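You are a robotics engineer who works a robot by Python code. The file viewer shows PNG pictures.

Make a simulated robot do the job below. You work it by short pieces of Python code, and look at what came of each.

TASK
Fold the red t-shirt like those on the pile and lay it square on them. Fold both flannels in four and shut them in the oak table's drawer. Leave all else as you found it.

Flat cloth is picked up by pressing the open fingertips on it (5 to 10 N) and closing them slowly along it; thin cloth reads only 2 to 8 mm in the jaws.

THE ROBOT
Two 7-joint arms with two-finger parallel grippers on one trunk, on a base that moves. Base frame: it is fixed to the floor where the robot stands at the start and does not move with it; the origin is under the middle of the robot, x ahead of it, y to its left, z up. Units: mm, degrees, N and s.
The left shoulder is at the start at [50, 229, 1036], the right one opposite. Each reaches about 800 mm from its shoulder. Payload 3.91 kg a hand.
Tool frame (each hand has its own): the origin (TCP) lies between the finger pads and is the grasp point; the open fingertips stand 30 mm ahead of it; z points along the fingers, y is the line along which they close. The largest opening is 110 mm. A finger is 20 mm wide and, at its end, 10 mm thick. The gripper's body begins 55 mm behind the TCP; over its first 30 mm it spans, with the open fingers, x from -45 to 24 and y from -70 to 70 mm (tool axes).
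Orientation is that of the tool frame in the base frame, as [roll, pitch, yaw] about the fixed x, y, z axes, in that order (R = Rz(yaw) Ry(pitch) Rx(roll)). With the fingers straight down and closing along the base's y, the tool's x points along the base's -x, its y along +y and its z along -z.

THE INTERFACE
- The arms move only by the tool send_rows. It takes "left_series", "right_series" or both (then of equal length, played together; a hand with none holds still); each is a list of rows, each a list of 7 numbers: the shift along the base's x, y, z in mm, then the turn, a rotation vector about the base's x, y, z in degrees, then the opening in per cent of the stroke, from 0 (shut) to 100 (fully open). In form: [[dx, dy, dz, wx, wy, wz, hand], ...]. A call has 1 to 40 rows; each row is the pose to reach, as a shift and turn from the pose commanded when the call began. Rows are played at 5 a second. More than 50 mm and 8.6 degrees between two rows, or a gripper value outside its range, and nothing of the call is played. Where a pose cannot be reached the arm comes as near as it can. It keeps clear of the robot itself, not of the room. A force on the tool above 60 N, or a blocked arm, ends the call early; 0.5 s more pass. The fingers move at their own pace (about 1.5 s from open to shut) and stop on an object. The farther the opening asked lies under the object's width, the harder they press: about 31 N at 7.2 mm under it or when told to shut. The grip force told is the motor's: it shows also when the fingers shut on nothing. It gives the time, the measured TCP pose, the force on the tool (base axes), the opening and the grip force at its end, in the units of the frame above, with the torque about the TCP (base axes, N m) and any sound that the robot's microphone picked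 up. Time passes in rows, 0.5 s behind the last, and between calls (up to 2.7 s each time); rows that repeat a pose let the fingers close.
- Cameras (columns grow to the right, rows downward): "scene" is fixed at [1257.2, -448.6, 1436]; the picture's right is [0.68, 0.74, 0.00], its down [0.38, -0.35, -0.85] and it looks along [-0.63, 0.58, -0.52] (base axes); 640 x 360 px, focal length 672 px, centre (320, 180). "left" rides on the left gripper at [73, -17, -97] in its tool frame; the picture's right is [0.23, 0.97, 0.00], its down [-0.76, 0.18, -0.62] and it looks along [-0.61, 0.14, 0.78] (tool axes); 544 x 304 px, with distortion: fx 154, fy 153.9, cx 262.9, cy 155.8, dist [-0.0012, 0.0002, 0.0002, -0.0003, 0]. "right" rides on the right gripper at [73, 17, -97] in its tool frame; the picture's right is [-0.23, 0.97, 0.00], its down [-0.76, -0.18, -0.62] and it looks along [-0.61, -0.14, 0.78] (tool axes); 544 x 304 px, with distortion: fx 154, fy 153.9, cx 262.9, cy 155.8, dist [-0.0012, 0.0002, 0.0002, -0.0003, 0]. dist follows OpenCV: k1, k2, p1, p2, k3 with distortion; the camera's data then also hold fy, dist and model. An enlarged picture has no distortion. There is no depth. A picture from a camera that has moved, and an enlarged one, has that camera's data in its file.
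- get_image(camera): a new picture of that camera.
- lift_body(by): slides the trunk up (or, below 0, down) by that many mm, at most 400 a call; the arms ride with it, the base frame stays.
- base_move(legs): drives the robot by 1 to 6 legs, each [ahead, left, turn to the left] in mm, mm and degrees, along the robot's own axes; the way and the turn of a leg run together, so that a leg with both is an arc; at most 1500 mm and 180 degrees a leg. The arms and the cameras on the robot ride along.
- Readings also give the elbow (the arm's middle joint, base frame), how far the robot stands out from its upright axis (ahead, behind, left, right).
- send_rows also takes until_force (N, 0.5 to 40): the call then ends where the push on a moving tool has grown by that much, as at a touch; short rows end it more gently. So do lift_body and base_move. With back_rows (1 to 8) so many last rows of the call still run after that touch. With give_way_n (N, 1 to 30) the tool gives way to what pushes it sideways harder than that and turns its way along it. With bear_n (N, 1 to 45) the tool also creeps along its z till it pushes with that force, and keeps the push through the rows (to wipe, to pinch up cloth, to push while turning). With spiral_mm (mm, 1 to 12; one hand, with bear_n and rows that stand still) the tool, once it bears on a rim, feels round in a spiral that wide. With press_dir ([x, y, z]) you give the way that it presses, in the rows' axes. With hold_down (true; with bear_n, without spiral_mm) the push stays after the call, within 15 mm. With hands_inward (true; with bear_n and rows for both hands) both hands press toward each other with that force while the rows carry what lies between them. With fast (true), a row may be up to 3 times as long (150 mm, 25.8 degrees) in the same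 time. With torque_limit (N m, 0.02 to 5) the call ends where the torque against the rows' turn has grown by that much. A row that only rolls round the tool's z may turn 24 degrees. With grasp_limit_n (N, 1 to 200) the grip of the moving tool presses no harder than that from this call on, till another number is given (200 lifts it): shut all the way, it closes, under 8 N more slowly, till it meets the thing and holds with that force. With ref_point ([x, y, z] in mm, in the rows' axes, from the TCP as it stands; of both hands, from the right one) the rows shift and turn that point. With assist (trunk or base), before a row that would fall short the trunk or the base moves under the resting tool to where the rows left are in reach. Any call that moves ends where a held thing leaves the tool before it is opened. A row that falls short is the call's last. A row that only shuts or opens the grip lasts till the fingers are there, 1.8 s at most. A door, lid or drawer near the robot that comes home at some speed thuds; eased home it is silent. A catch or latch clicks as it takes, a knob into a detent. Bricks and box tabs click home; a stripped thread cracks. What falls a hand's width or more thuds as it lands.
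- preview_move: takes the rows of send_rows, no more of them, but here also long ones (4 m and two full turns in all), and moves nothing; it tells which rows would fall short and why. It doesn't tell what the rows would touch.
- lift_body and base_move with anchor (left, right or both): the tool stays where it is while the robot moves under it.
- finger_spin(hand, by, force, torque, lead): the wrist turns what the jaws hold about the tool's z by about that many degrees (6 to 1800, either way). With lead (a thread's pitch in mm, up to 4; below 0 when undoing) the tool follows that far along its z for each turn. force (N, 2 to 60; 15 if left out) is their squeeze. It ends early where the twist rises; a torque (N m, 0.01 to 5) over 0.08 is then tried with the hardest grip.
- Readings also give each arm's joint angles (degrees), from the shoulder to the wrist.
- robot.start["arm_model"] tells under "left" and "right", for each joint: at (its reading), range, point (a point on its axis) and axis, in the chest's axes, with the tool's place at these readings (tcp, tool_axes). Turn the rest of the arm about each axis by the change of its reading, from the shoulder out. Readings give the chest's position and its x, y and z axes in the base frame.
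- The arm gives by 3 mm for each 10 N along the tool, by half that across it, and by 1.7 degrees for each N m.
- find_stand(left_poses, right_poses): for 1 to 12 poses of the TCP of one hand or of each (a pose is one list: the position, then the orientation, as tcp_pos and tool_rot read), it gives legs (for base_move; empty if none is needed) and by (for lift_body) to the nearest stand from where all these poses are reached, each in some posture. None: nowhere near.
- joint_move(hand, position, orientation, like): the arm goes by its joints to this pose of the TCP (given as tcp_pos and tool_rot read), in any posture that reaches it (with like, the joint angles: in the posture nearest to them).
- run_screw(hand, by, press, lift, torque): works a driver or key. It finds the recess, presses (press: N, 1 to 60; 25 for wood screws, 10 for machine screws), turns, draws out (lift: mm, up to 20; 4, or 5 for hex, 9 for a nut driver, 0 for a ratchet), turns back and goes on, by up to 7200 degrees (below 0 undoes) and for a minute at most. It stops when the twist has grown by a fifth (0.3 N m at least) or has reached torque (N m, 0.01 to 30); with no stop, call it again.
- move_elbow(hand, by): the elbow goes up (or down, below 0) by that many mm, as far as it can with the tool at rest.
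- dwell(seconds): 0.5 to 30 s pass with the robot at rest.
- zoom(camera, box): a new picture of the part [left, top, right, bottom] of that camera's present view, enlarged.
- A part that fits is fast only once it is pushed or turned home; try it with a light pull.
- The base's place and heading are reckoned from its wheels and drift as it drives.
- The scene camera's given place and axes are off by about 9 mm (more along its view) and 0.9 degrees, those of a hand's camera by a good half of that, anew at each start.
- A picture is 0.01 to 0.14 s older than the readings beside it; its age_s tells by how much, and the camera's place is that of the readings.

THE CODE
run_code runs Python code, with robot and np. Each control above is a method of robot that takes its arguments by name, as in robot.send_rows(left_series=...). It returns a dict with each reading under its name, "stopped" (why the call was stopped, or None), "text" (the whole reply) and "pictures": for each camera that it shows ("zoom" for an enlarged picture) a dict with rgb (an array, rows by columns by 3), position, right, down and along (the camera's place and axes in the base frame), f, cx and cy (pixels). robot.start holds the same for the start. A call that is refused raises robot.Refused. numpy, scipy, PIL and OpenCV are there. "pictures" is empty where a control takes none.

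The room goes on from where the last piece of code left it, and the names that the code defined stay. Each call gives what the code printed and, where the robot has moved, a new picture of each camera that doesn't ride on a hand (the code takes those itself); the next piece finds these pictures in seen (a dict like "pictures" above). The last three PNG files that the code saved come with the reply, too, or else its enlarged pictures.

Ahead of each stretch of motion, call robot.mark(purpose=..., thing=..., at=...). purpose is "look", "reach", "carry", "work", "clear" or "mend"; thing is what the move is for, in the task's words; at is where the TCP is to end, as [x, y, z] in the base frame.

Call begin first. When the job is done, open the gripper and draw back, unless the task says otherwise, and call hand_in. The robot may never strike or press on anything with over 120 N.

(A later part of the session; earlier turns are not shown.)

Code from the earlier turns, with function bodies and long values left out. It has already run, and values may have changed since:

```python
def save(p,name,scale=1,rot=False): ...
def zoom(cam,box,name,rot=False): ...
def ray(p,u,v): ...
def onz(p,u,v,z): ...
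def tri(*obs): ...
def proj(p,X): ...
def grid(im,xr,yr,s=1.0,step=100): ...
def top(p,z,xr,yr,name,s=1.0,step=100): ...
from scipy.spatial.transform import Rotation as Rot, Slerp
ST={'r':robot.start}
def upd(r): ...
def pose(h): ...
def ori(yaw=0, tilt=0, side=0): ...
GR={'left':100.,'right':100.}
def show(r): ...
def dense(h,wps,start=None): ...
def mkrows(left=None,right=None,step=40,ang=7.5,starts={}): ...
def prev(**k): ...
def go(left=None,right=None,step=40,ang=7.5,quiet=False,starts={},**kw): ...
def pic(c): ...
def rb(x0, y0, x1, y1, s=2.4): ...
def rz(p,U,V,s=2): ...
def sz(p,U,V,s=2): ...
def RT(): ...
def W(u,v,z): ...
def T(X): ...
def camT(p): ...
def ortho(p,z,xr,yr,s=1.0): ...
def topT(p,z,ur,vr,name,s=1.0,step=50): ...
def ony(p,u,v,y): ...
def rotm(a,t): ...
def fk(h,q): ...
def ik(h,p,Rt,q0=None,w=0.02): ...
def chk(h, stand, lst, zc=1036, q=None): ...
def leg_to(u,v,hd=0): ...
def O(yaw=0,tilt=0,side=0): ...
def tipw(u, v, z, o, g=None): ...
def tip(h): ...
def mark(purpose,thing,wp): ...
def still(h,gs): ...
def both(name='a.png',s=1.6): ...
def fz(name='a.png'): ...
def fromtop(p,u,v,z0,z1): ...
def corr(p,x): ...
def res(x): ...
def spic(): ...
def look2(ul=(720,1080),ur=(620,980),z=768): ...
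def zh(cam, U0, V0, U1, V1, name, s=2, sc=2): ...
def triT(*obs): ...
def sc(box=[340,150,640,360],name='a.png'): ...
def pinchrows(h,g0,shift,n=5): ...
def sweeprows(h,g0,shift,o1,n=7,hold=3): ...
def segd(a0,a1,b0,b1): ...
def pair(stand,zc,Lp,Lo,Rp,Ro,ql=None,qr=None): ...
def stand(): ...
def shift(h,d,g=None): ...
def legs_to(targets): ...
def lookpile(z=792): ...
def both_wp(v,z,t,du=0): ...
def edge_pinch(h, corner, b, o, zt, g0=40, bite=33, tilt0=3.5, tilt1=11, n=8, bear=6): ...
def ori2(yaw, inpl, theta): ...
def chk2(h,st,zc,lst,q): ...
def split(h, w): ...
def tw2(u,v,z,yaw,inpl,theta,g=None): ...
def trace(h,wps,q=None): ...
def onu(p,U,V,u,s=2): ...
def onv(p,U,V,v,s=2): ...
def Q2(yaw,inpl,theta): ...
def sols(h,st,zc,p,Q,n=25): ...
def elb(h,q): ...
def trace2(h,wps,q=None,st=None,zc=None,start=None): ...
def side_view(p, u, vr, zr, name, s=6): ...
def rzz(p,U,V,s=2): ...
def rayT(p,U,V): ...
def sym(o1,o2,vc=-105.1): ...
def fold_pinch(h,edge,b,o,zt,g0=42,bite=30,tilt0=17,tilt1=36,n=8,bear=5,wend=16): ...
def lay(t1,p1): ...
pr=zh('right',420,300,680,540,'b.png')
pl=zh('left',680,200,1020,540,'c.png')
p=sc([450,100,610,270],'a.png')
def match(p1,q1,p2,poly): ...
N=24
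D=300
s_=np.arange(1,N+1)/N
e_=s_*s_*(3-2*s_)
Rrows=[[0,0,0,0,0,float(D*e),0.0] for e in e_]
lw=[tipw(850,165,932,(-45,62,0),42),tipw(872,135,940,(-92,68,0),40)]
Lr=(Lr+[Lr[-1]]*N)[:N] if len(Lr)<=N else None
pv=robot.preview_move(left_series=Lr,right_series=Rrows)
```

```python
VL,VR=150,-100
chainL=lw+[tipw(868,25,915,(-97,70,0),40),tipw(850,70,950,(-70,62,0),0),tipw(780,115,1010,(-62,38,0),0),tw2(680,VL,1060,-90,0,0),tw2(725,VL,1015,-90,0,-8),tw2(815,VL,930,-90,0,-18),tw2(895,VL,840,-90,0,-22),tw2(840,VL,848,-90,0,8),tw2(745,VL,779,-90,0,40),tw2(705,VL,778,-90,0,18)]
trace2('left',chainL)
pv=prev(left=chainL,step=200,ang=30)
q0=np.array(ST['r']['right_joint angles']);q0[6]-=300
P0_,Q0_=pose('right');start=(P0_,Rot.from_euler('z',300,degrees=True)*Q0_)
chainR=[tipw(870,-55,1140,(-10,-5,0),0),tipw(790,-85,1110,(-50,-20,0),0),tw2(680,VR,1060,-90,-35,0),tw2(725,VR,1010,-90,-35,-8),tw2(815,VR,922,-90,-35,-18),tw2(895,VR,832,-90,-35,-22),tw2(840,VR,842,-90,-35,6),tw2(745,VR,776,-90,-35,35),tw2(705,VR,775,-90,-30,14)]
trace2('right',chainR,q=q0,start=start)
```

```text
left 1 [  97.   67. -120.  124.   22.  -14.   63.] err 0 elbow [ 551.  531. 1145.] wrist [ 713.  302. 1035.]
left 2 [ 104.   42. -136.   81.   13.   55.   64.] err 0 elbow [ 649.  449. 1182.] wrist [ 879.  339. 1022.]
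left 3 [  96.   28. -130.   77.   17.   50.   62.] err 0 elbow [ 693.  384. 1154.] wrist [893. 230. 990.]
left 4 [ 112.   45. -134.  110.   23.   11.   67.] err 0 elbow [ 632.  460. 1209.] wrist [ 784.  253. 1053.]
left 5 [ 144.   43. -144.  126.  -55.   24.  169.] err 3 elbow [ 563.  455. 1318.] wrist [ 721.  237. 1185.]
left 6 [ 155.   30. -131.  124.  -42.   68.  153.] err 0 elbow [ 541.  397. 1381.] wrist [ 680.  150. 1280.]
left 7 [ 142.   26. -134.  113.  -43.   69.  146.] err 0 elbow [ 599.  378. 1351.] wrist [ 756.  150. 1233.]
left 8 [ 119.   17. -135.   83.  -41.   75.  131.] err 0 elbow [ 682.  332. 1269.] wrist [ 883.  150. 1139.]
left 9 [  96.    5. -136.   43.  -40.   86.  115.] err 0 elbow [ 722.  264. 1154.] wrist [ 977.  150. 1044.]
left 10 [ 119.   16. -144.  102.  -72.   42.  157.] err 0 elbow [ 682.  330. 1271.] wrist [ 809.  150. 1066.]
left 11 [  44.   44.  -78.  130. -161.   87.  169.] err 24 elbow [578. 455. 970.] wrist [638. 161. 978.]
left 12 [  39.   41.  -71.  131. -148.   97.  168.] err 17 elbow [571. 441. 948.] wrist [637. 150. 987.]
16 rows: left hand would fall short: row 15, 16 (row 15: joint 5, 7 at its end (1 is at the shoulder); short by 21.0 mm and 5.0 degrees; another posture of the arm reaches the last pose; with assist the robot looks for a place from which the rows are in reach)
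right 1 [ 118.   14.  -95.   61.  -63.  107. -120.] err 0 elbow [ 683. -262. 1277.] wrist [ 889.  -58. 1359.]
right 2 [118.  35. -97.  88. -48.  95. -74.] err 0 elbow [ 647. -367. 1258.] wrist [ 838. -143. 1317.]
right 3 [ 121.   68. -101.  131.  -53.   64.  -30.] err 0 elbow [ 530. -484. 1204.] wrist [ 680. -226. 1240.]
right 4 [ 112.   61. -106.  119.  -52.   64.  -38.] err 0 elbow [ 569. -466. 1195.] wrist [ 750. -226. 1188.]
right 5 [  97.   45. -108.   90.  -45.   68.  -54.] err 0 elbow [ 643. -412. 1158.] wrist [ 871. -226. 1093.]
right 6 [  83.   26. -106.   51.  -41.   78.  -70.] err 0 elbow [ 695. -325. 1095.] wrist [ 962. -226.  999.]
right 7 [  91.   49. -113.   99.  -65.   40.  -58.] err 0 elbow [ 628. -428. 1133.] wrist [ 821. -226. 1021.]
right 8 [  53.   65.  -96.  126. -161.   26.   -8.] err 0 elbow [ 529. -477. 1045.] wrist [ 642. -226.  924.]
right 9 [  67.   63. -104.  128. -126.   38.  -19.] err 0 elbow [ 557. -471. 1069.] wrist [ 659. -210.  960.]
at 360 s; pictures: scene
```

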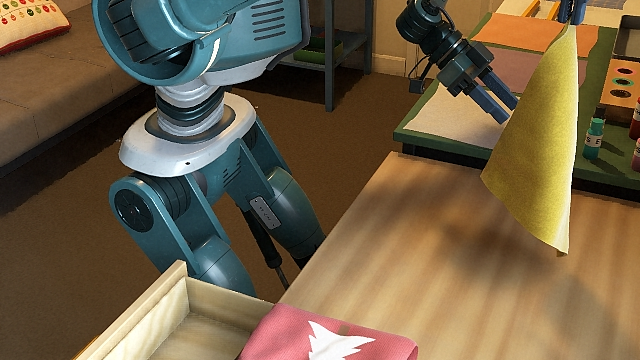

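```python
tail=[tw2(680,VL,1060,-90,0,0),tw2(815,VL,930,-90,0,-18),tw2(895,VL,840,-90,0,-22),tw2(840,VL,848,-90,0,8),tw2(745,VL,779,-90,0,40),tw2(705,VL,778,-90,0,18)]
print('steep approach')
c1=[tipw(845,140,915,(-45,42,0),42),tipw(850,80,920,(-85,48,0),40),tipw(848,40,925,(-88,58,0),40),tipw(845,-15,912,(-90,60,0),40),tipw(800,70,985,(-88,35,0),0)]
trace2('left',c1+tail);pv=prev(left=c1+tail,step=200,ang=14)
print('reverse')
c2=lw+[tipw(868,25,915,(-97,70,0),40),tipw(850,90,930,(-60,66,0),0),tipw(820,120,960,(-35,56,0),0),tipw(770,135,1010,(-55,28,0),0)]
trace2('left',c2+tail);pv=prev(left=c2+tail,step=200,ang=16)
```

```text
steep approach
left 1 [ 100.   55. -114.  121.   64.  -36.   35.] err 0 elbow [ 602.  497. 1163.] wrist [ 741.  244. 1079.]
left 2 [ 85.  47. -95.  98. 120. -44. -50.] err 0 elbow [ 638.  465. 1114.] wrist [ 836.  243. 1067.]
left 3 [ 77.  43. -89.  95. 128. -41. -61.] err 0 elbow [ 645.  451. 1083.] wrist [ 842.  226. 1042.]
left 4 [ 75.  35. -90.  91. 127. -38. -61.] err 0 elbow [ 668.  414. 1068.] wrist [ 845.  176. 1022.]
left 5 [ 103.   44. -100.  109.  115.  -54.  -31.] err 0 elbow [ 643.  455. 1185.] wrist [ 796.  196. 1165.]
left 6 [ 128.   41. -101.  124.  122.  -87.  -11.] err 0 elbow [ 608.  442. 1286.] wrist [ 680.  150. 1280.]
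left 7 [ 104.   26. -110.   83.  118.  -89.  -38.] err 0 elbow [ 691.  374. 1198.] wrist [ 883.  150. 1139.]
left 8 [  89.    9. -112.   43.  117.  -93.  -60.] err 0 elbow [ 721.  285. 1122.] wrist [ 977.  150. 1044.]
left 9 [ 102.   31. -118.  102.   88.  -63.  -19.] err 0 elbow [ 684.  396. 1185.] wrist [ 809.  150. 1066.]
left 10 [  83.   31. -130.  131.   17.  -82.   33.] err 0 elbow [ 682.  401. 1093.] wrist [604. 150. 948.]
left 11 [  90.   34. -125.  131.   46.  -70.   20.] err 0 elbow [ 677.  415. 1124.] wrist [637. 150. 987.]
24 rows: every row is in reach
reverse
left 1 [  97.   67. -120.  124.   22.  -14.   63.] err 0 elbow [ 551.  531. 1145.] wrist [ 713.  302. 1035.]
left 2 [ 104.   42. -136.   81.   13.   55.   64.] err 0 elbow [ 649.  449. 1182.] wrist [ 879.  339. 1022.]
left 3 [  96.   28. -130.   77.   17.   50.   62.] err 0 elbow [ 693.  384. 1154.] wrist [893. 230. 990.]
left 4 [  93.   55. -117.  116.   24.   -2.   58.] err 0 elbow [ 603.  498. 1139.] wrist [ 749.  264. 1020.]
left 5 [  97.   58. -110.  136.   28.  -45.   72.] err 0 elbow [ 591.  506. 1151.] wrist [ 671.  225. 1083.]
left 6 [ 119.   54. -108.  127.   99.  -58.   17.] err 0 elbow [ 588.  493. 1227.] wrist [ 711.  220. 1204.]
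left 7 [ 128.   41. -100.  124.  122.  -87.  -10.] err 0 elbow [ 609.  442. 1285.] wrist [ 680.  150. 1280.]
left 8 [ 103.   26. -110.   83.  118.  -89.  -38.] err 0 elbow [ 692.  374. 1197.] wrist [ 883.  150. 1139.]
left 9 [  88.    9. -112.   43.  117.  -93.  -60.] err 0 elbow [ 721.  286. 1121.] wrist [ 977.  150. 1044.]
left 10 [ 102.   31. -118.  102.   88.  -64.  -19.] err 0 elbow [ 684.  397. 1183.] wrist [ 809.  150. 1066.]
left 11 [  83.   32. -130.  131.   17.  -82.   32.] err 0 elbow [ 681.  402. 1092.] wrist [604. 150. 948.]
left 12 [  89.   35. -124.  131.   46.  -70.   20.] err 0 elbow [ 676.  416. 1122.] wrist [637. 150. 987.]
27 rows: every row is in reach
at 360 s; pictures: scene
```

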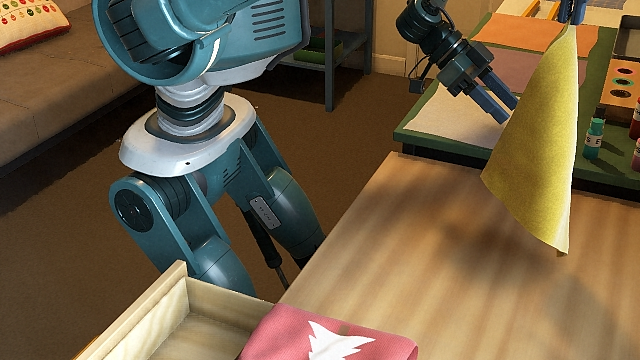

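```python
lw=[tipw(848,160,925,(-45,42,0),42),tipw(868,128,940,(-85,48,0),40),tipw(874,115,945,(-95,58,0),40)]
Lr=mkrows(left=lw,step=40,ang=4.3)['left_series'];print(len(Lr))
N=max(len(Lr),22);s_=np.arange(1,N+1)/N;e_=s_*s_*(3-2*s_)
Rrows=[[0,0,0,0,0,float(D*e),0.0] for e in e_]
Lr=(Lr+[Lr[-1]]*N)[:N]
trace2('left',lw+[tipw(866,20,905,(-97,65,0),40)])
pv=robot.preview_move(left_series=Lr,right_series=Rrows);print(pv['text'][:300])
if 'every row' in pv['text']:
    mark('reach','yellow flannel',tipw(866,20,905,(-97,65,0)))
    r=upd(robot.send_rows(left_series=Lr,right_series=Rrows));GR['left']=Lr[-1][6];show(r)
```

```text
24
left 1 [ 101.   59. -113.  121.   70.  -36.   27.] err 0 elbow [ 586.  509. 1163.] wrist [ 744.  264. 1089.]
left 2 [ 86.  51. -93.  94. 126. -52. -58.] err 0 elbow [ 623.  481. 1120.] wrist [ 854.  291. 1087.]
left 3 [ 78.  46. -85.  82. 138. -61. -77.] err 0 elbow [ 638.  461. 1091.] wrist [ 890.  301. 1062.]
left 4 [ 70.  34. -84.  78. 140. -53. -82.] err 0 elbow [ 665.  410. 1048.] wrist [890. 218. 998.]
every row is in reach
t 365.5 stopped: None
left [754.6, 467.3, 961.2] [179.8, 58.5, 107.1] F [1.3, 0.3, -0.4] w 44.1 g 0.1 q [80.6, 44.8, -89.4, 80.5, 142.1, -60.5, -79.6] el [412.0, 670.0, 1099.2]
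right [851.6, 323.2, 1175.0] [179.9, 0.2, -137.4] F [0.2, 0.1, -0.5] w 4.3 g 7.2 q [112.5, 5.6, -85.2, 46.9, -77.7, 109.9, -155.2] el [725.0, 71.9, 1258.1]
base [324.7, 161.9, 22.7] chest [322.1, 161.0, 1137.0] out [600.0, 300.0, 490.0, 310.0]
  > left joints allow a turn about the tool's z of: [100.0, -260.0]
  > right joints allow a turn about the tool's z of: [330.0, -10.0]
  > stops so far: 1
at 366 s; pictures: scene
```

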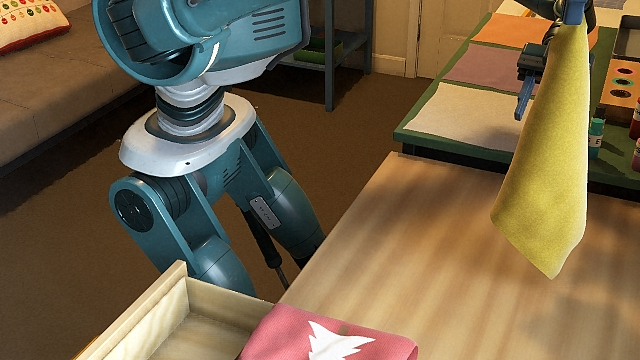

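```python
a,b=both('b.png',2)
p=sc([400,0,640,300],'a.png')
```

```text
at 367 s; pictures: b.png, a.png
```

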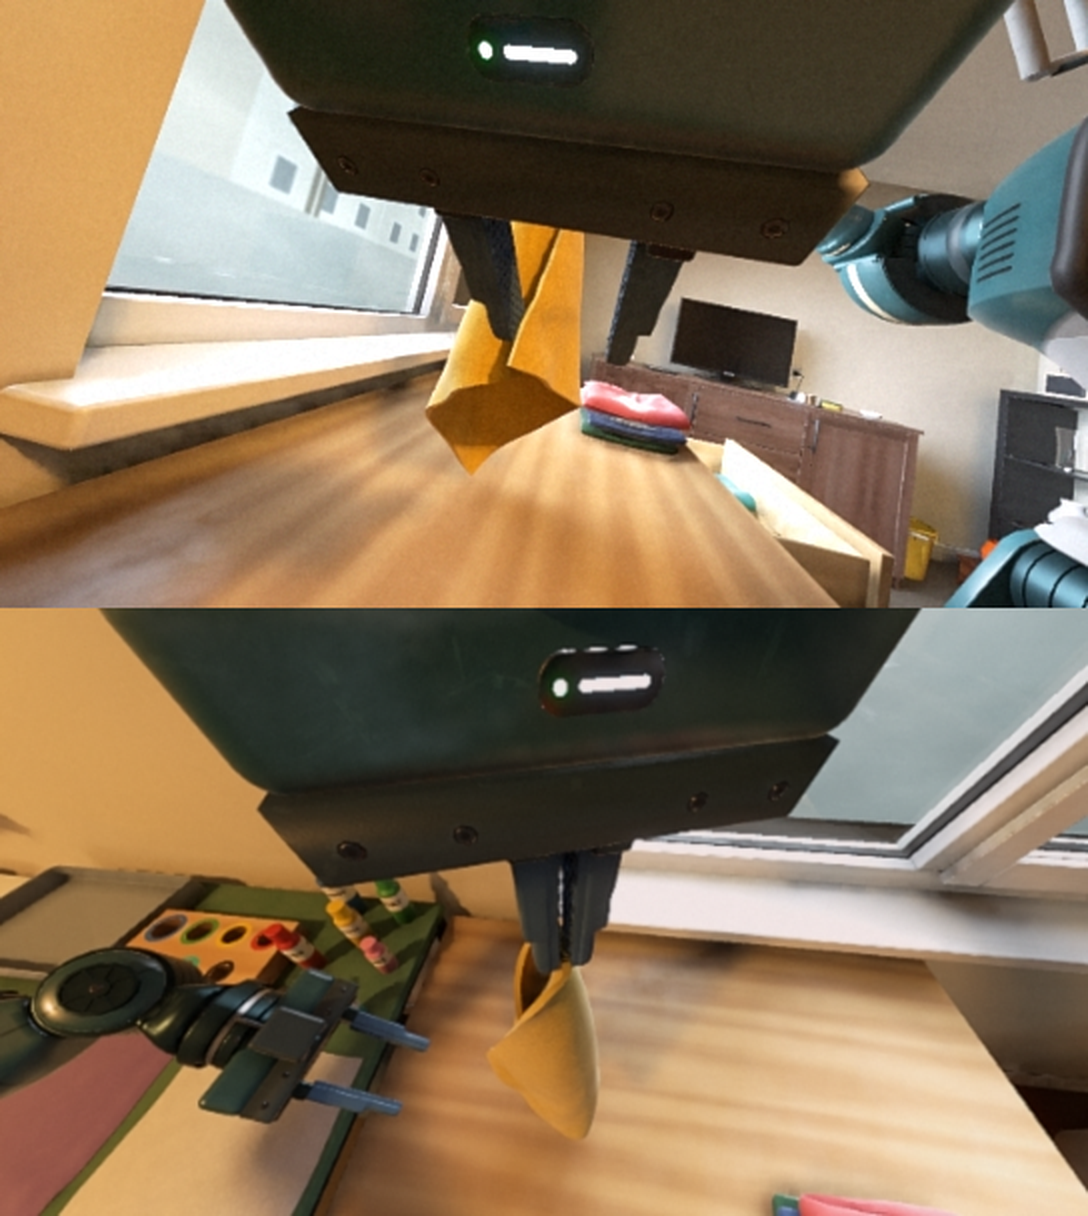

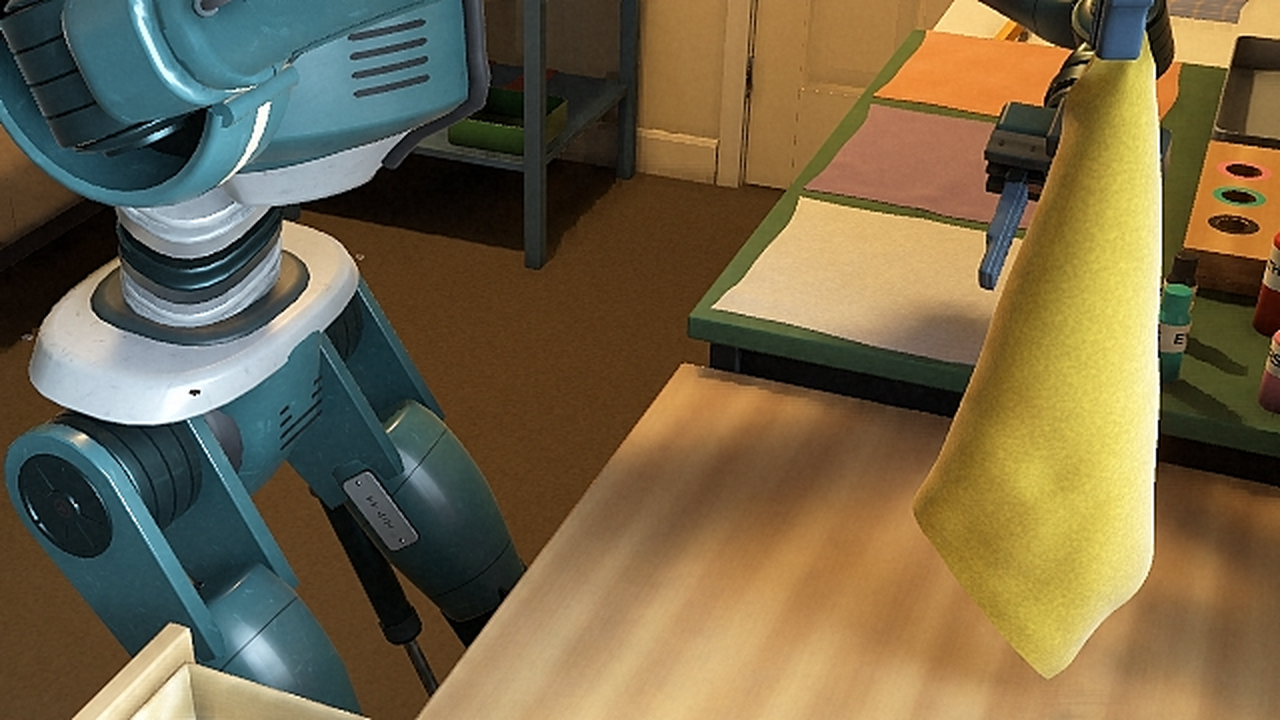

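```python
pr=zh('right',380,340,640,540,'b.png')
pl=zh('left',410,220,650,480,'c.png')
```

```text
at 367 s; pictures: b.png, c.png
```

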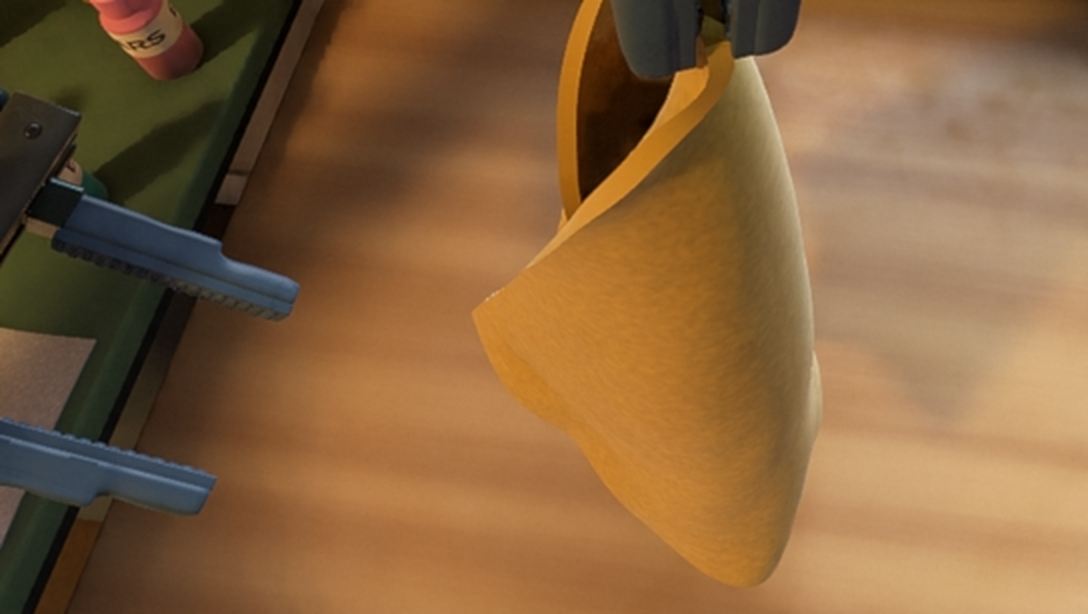

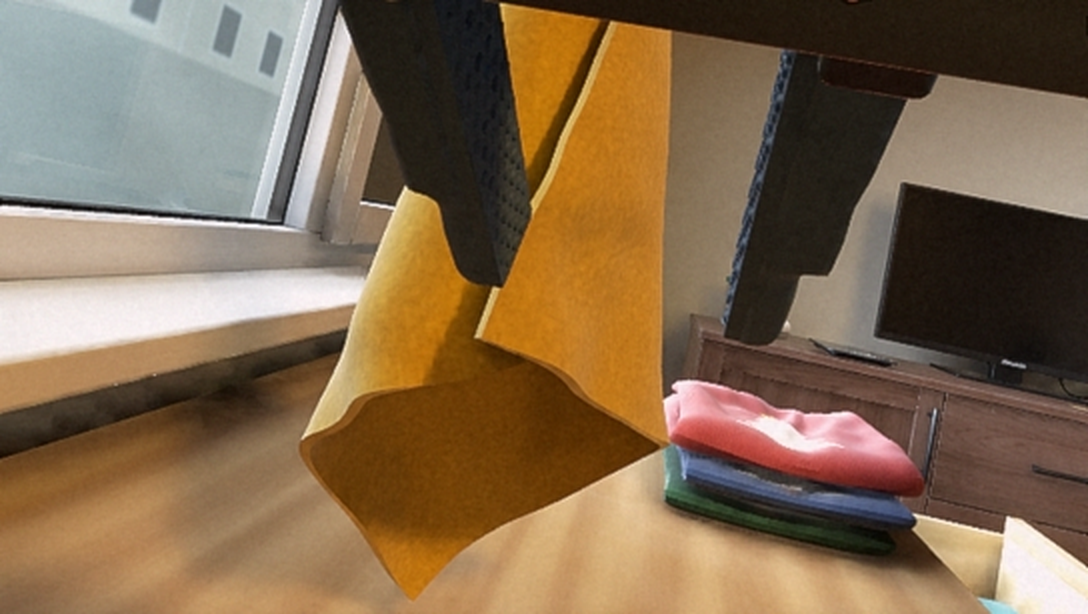

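```python
R_=lambda U,V:rzz(pr,U,V);L_=lambda U,V:rzz(pl,U,V)
print('B',triT(R_(473,314),L_(479,338)))
for q in [(490,360),(515,398),(565,430),(610,490),(680,548)]:
    print('lower',q,match(R_,q,L_,[(479,338),(520,355),(555,372),(590,402),(630,425),(666,445)]))
for q in [(500,291),(528,267),(560,232)]:
    print('upper',q,match(R_,q,L_,[(479,338),(497,292),(535,210),(560,155),(610,25)]))
print('finger far',triT(R_(283,320),L_(497,287)),'finger near',triT(R_(215,478),L_(726,338)))
pp,qq=pose('left')
for y in (22,-22):
    for x in (10,-10): print(x,y,T(pp+qq.apply([x,y,30])).round())
print(T(onz(*L_(479,338),911)))
```

```text
B (array([912.,  51., 920.]), [1.4, 1.4])
lower (490, 360) (0.1, array([898.,  43., 916.]))
lower (515, 398) (0.1, array([888.,  32., 910.]))
lower (565, 430) (0.1, array([882.,  15., 903.]))
lower (610, 490) (0.2, array([868.,  -3., 894.]))
lower (680, 548) (0.1, array([855., -28., 885.]))
upper (500, 291) (0.0, array([903.,  27., 989.]))
upper (528, 267) (0.4, array([ 898.,   12., 1031.]))
upper (560, 232) (4.0, array([ 903.,    5., 1035.]))
finger far (array([899., 108., 939.]), [1.4, 1.4]) finger near (array([852., 111., 938.]), [1.1, 1.1])
10 22 [897. 118. 937.]
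-10 22 [895. 107. 954.]
10 -22 [853. 122. 937.]
-10 -22 [852. 111. 954.]
[926.10779201 -13.46004395 911.        ]
at 367 s; pictures: none, as the robot has not moved
```

```python
pr=zh('right',380,340,640,540,'b.png')
pl=zh('left',410,220,650,480,'c.png')
o=(-106,65,0);dv=O(*o).apply([0,0,1]);dv=RT().inv().apply(dv)
G=np.array([900,38,926.])
lw=[tipw(*(G-dv*48),(-103,63,0),36),tipw(*G,o,34)]
trace2('left',lw);pv=prev(left=lw,step=[15,10])
```

```text
left 1 [ 79.  30. -86.  58. 147. -74. -89.] err 0 elbow [ 684.  393. 1084.] wrist [ 956.  271. 1046.]
left 2 [ 76.  25. -86.  57. 147. -72. -92.] err 0 elbow [ 693.  368. 1069.] wrist [ 955.  230. 1019.]
9 rows: every row is in reach
at 367 s; pictures: scene, b.png, c.png
```

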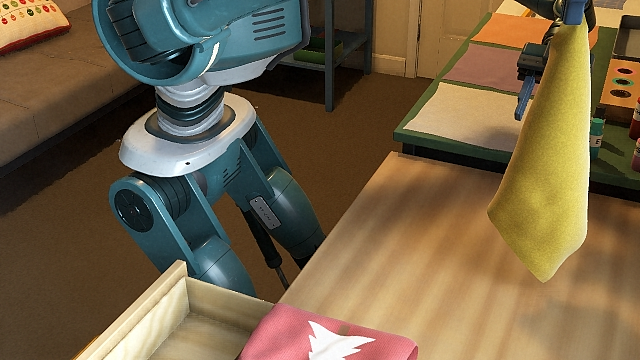

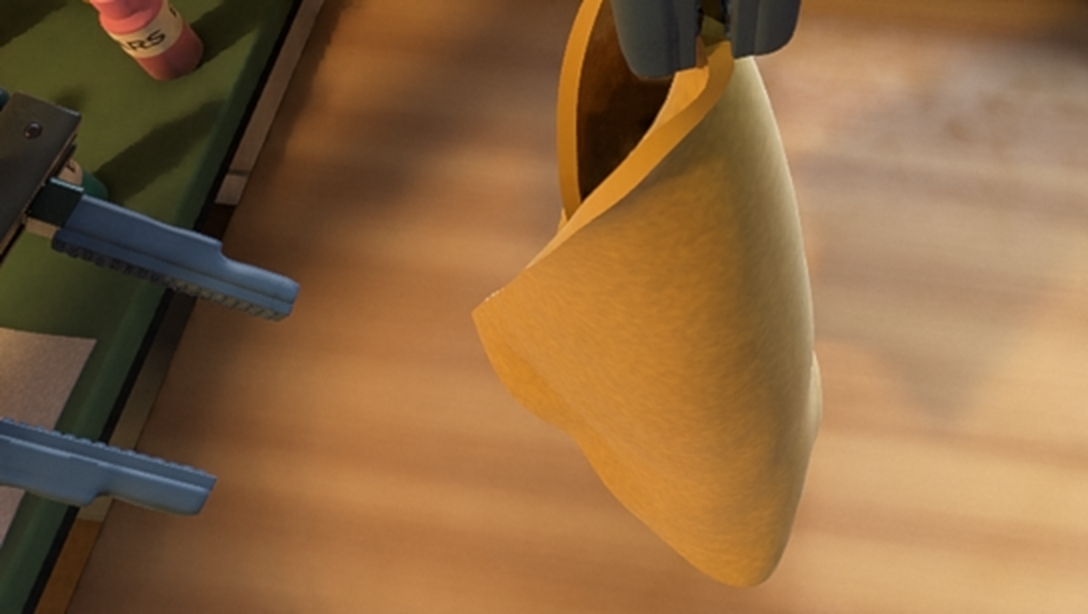

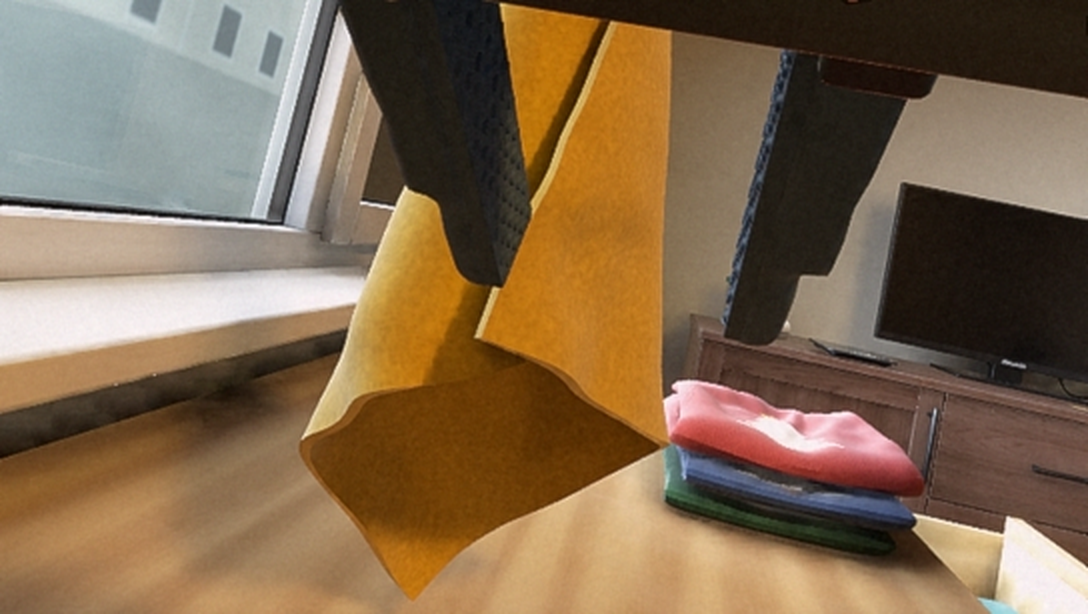

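```python
r=go(left=lw,step=[15,10],quiet=True);print(tip('left'),r['right_width'],r['right_grasp_force'])
pr=zh('right',380,340,640,540,'b.png')
pl=zh('left',410,220,700,480,'c.png')
```

```text
[899.7  38.  925.5] 4.3 6.9
at 369 s; pictures: scene, b.png, c.png
```

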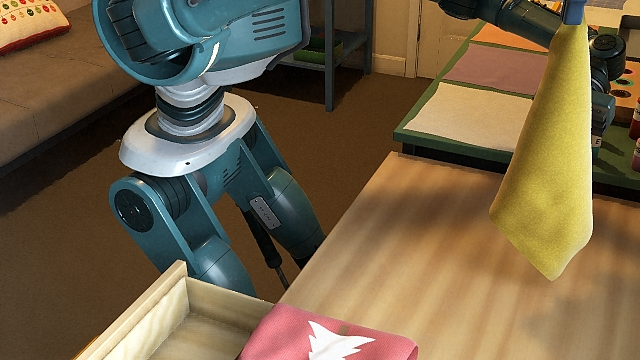

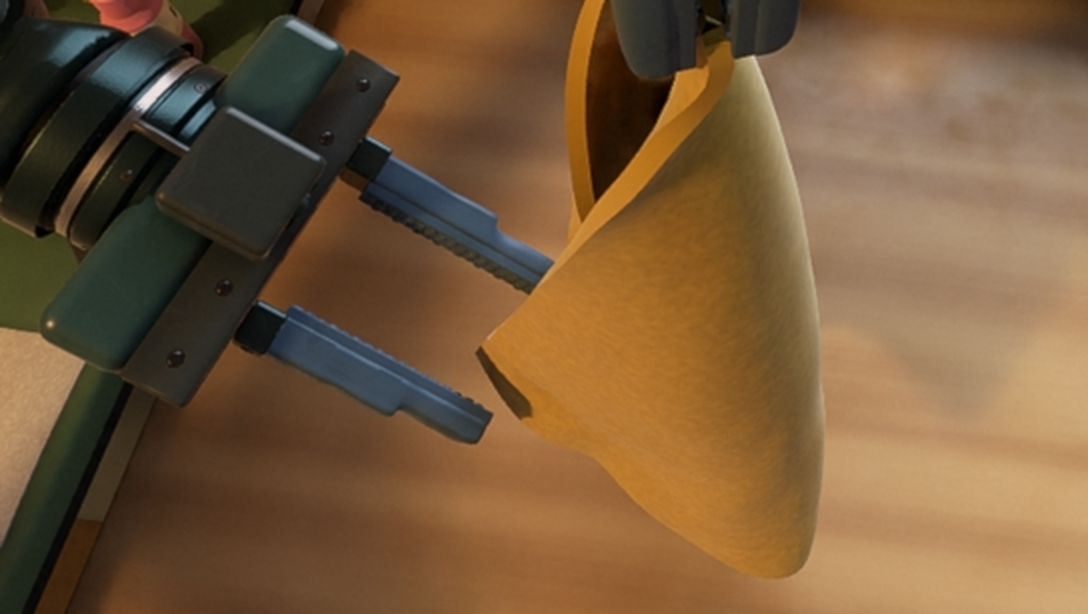

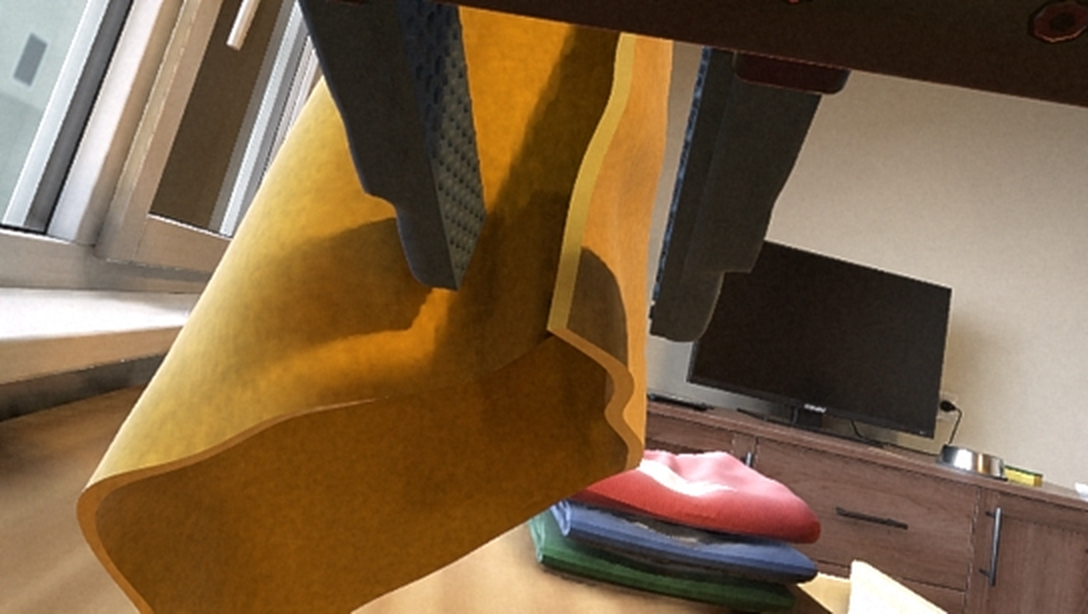

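```python
pp,qq=pose('left')
def intool(X): return qq.inv().apply(W(*X)-pp).round()
X,e=triT(R_(476,353),L_(553,331));print('B',X,e,intool(X))
for q in [(520,418),(555,442),(590,455)]:
    m=match(R_,q,L_,[(553,331),(590,348),(622,375),(618,412),(637,460)]);print('lower',m,intool(m[1]))
X,e=triT(R_(493,414),L_(650,333));print('near fingertip',X,e,intool(X))
# same on the left camera alone: where the corner's ray crosses planes of tool z
o_,d_=ray(*L_(553,331));o_=qq.inv().apply(o_-pp);d_=qq.inv().apply(d_)
for z in (5,10,15,20): print((o_+d_*(z-o_[2])/d_[2]).round())
```

```text
B [900.  48. 916.] [1.1, 1.1] [13. -2. 25.]
lower (0.1, array([883.,  29., 911.])) [  8. -14.  48.]
lower (0.0, array([878.,  18., 902.])) [ 11. -15.  63.]
lower (0.0, array([875.,   5., 908.])) [ -1. -15.  72.]
near fingertip [881.  37. 920.] [0.8, 0.8] [  2. -18.  38.]
[23. -4.  5.]
[20. -3. 10.]
[18. -2. 15.]
[16. -2. 20.]
at 369 s; pictures: none, as the robot has not moved
```

```python
d=qq.apply([0,-3,5])
rows=[[*map(float,d),0,0,0,0.0]]*4
r=upd(robot.send_rows(left_series=rows));GR['left']=0;show(r)
pr=zh('right',380,340,640,540,'b.png')
pl=zh('left',410,220,700,480,'c.png')
```

```text
t 371.0 stopped: None
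left [809.2, 404.6, 936.1] [-179.9, 64.7, 97.3] F [1.6, 0.0, -0.2] w 2.9 g 31.0 q [72.2, 24.7, -78.7, 57.4, 139.7, -73.1, -88.2] el [490.9, 602.0, 1051.8]
right [851.6, 323.1, 1175.1] [179.9, 0.2, -137.5] F [0.2, 0.1, -0.5] w 4.3 g 7.5 q [112.6, 5.6, -85.2, 46.8, -77.7, 110.0, -155.1] el [725.0, 71.9, 1258.1]
base [324.7, 161.9, 22.7] chest [322.0, 161.0, 1137.0] out [640.0, 300.0, 400.0, 310.0]
  > left joints allow a turn about the tool's z of: [90.0, -270.0]
  > stops so far: 1
at 371 s; pictures: scene, b.png, c.png
```

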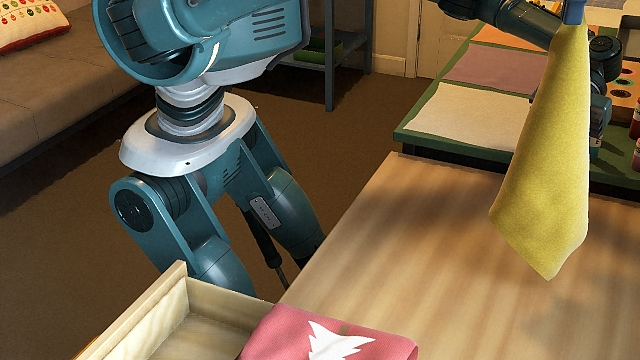

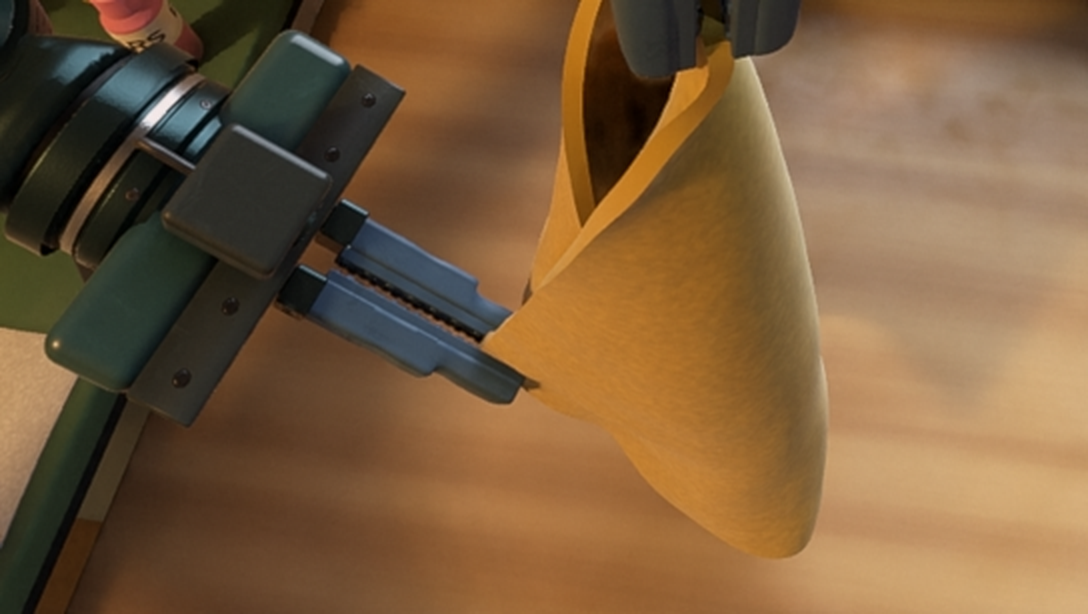

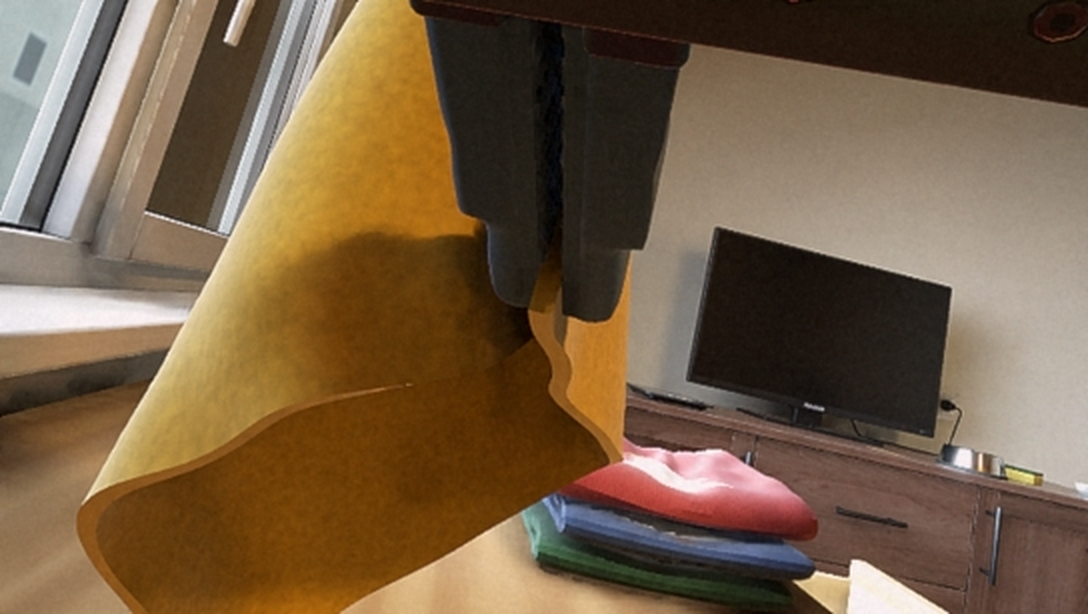

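```python
VL,VR=148,-97
lw=[tipw(870,85,950,(-99,56,0),0),tipw(790,130,1010,(-92,30,0),0),tw2(695,VL,1062,-90,0,0,0)]
rw=[tipw(885,-55,1125,(-15,-8,0),0),tipw(795,-80,1100,(-55,-22,0),0),tw2(695,VR,1062,-90,-35,0,0)]
pv=prev(left=lw,right=rw,step=25)
if 'every row' in pv['text']:
    mark('work','yellow flannel',lw[-1])
    r=go(left=lw,right=rw,step=25)
    p=sc([330,0,530,260],'a.png')
    a,b=both('b.png',1.6)
```

```text
16 rows: every row is in reach
t 377.3 stopped: None
left [583.7, 404.9, 1092.5] [-179.9, -0.2, 112.3] F [0.2, -0.7, -0.6] w 2.9 g 30.9 q [120.7, 40.0, -94.1, 120.2, 118.3, -92.1, -10.8] el [405.9, 645.0, 1263.2]
right [685.0, 163.4, 1086.5] [-180.0, -35.4, 112.6] F [-0.2, 0.5, -0.9] w 4.3 g 7.1 q [117.0, 66.1, -97.6, 128.0, -53.9, 65.4, -30.1] el [684.0, -232.9, 1199.0]
base [324.7, 161.9, 22.7] chest [322.0, 161.4, 1136.6] out [390.0, 300.0, 470.0, 570.0]
  > left joints allow a turn about the tool's z of: [170.0, -210.0]
  > right joints allow a turn about the tool's z of: [220.0, -150.0]
  > stops so far: 1
at 378 s; pictures: scene, a.png, b.png
```

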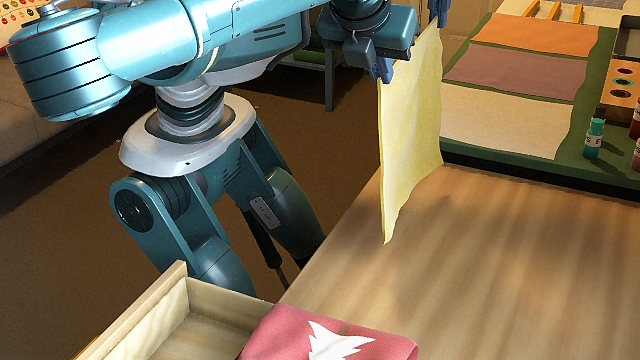

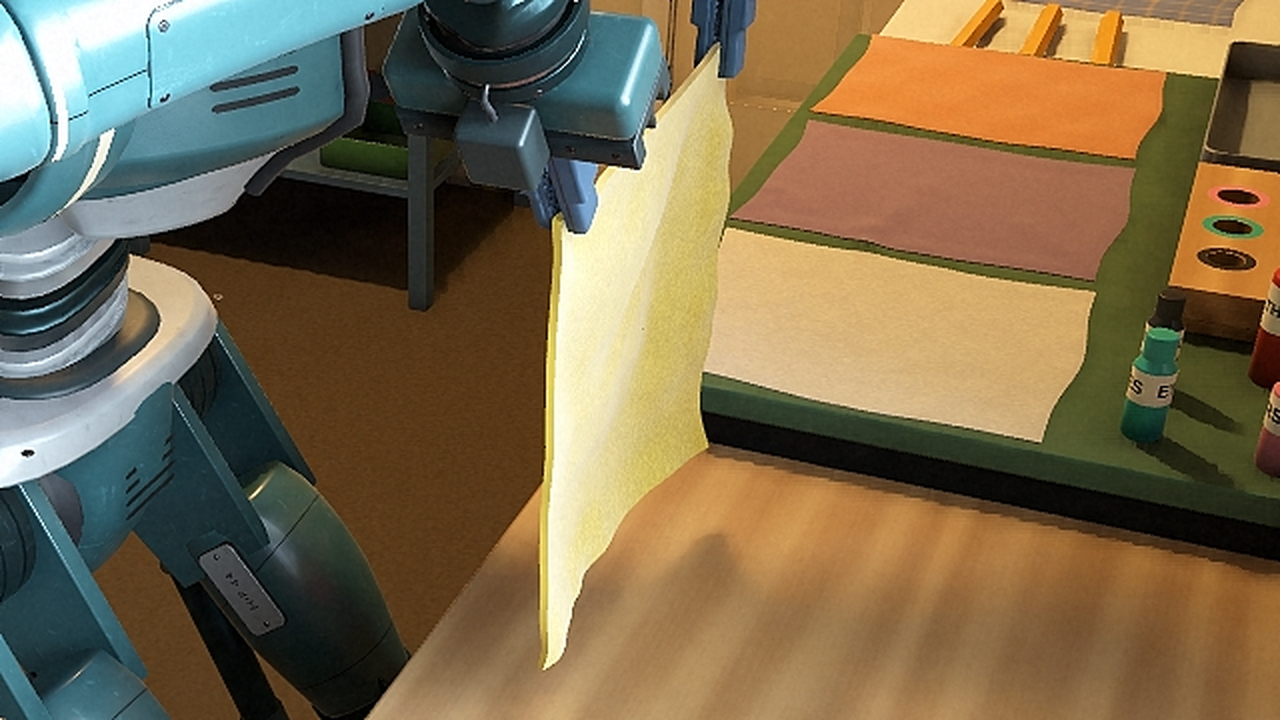

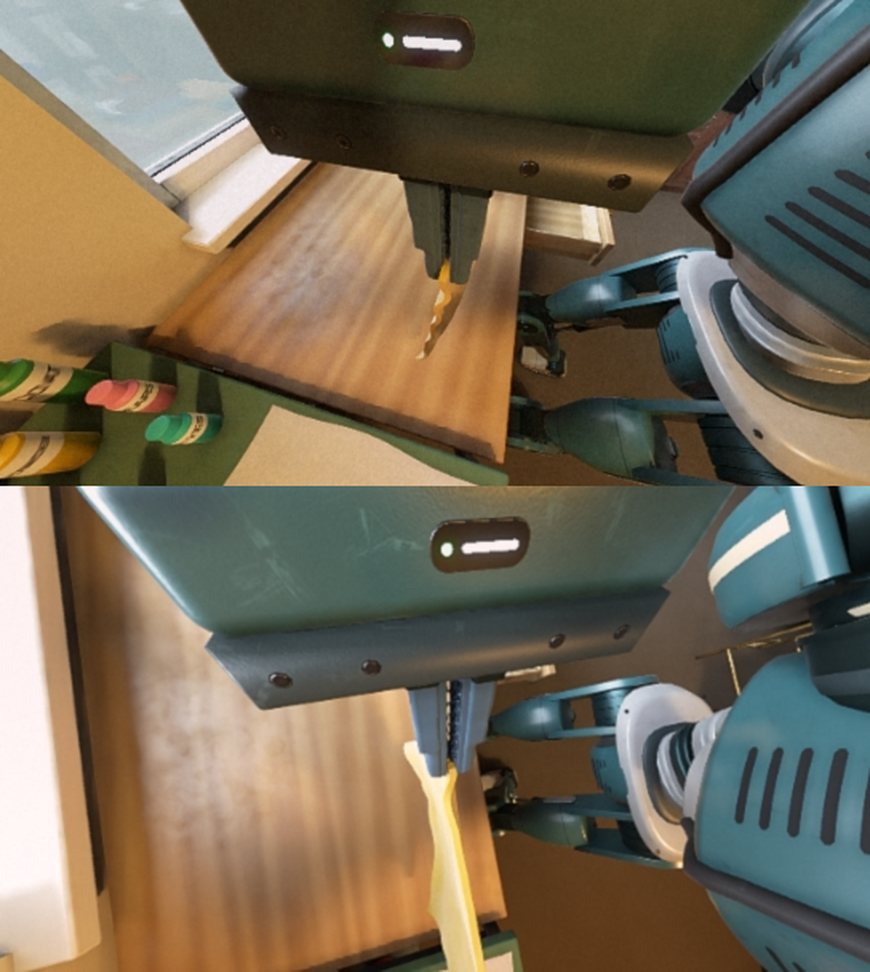

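```python
l=[tw2(755,VL,1020,-90,0,-8),tw2(845,VL,935,-90,0,-18),tw2(925,VL,845,-90,0,-22)]
r_=[tw2(755,VR,1015,-90,-35,-8),tw2(845,VR,927,-90,-35,-18),tw2(925,VR,837,-90,-35,-22)]
pv=prev(left=l,right=r_,step=25)
if 'every row' in pv['text']:
    mark('work','yellow flannel',l[-1])
    r=go(left=l,right=r_,step=25)
    p=sc([340,130,640,330],'a.png')
    a,b=both('b.png',1.6)
    topT(p,760,(650,1000),(-200,250),'c.png',2)
```

```text
15 rows: left hand would fall short: row 15 (row 15: the arm is stretched; short by 5.0 mm and 0.0 degrees; the last pose is in reach with the trunk moved by -50.0 mm; with assist the robot looks for a place from which the rows are in reach)
at 380 s; pictures: scene
```

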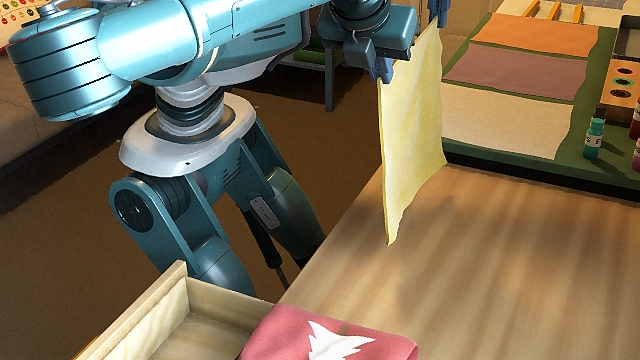

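```python
l=[tw2(755,VL,1020,-90,0,-8),tw2(845,VL,935,-90,0,-15),tw2(918,VL,852,-90,0,-15)]
r_=[tw2(755,VR,1015,-90,-35,-8),tw2(845,VR,927,-90,-35,-15),tw2(918,VR,844,-90,-35,-15)]
pv=prev(left=l,right=r_,step=25)
if 'every row' in pv['text']:
    mark('work','yellow flannel',l[-1])
    r=go(left=l,right=r_,step=25)
    p=sc([340,130,640,330],'a.png')
    a,b=both('b.png',1.6)
    topT(p,760,(650,1000),(-200,250),'c.png',2)
```

```text
15 rows: every row is in reach
t 383.2 stopped: None
left [797.0, 493.2, 880.4] [-164.9, 0.0, 113.3] F [-0.1, -1.0, -0.3] w 2.9 g 31.1 q [88.0, 10.0, -104.5, 43.5, 107.7, -91.1, -57.6] el [549.0, 544.0, 1121.0]
right [895.9, 251.4, 867.7] [-161.8, -33.7, 102.5] F [-0.2, 0.5, -0.1] w 4.1 g 7.2 q [82.8, 27.0, -101.6, 51.5, -46.6, 75.1, -71.2] el [766.0, -33.2, 1097.0]
base [324.7, 161.9, 22.7] chest [321.9, 161.0, 1137.0] out [670.0, 300.0, 330.0, 420.0]
  > left joints allow a turn about the tool's z of: [110.0, -230.0]
  > right joints allow a turn about the tool's z of: [260.0, -100.0]
  > stops so far: 1
at 383 s; pictures: scene, a.png, b.png, c.png
```

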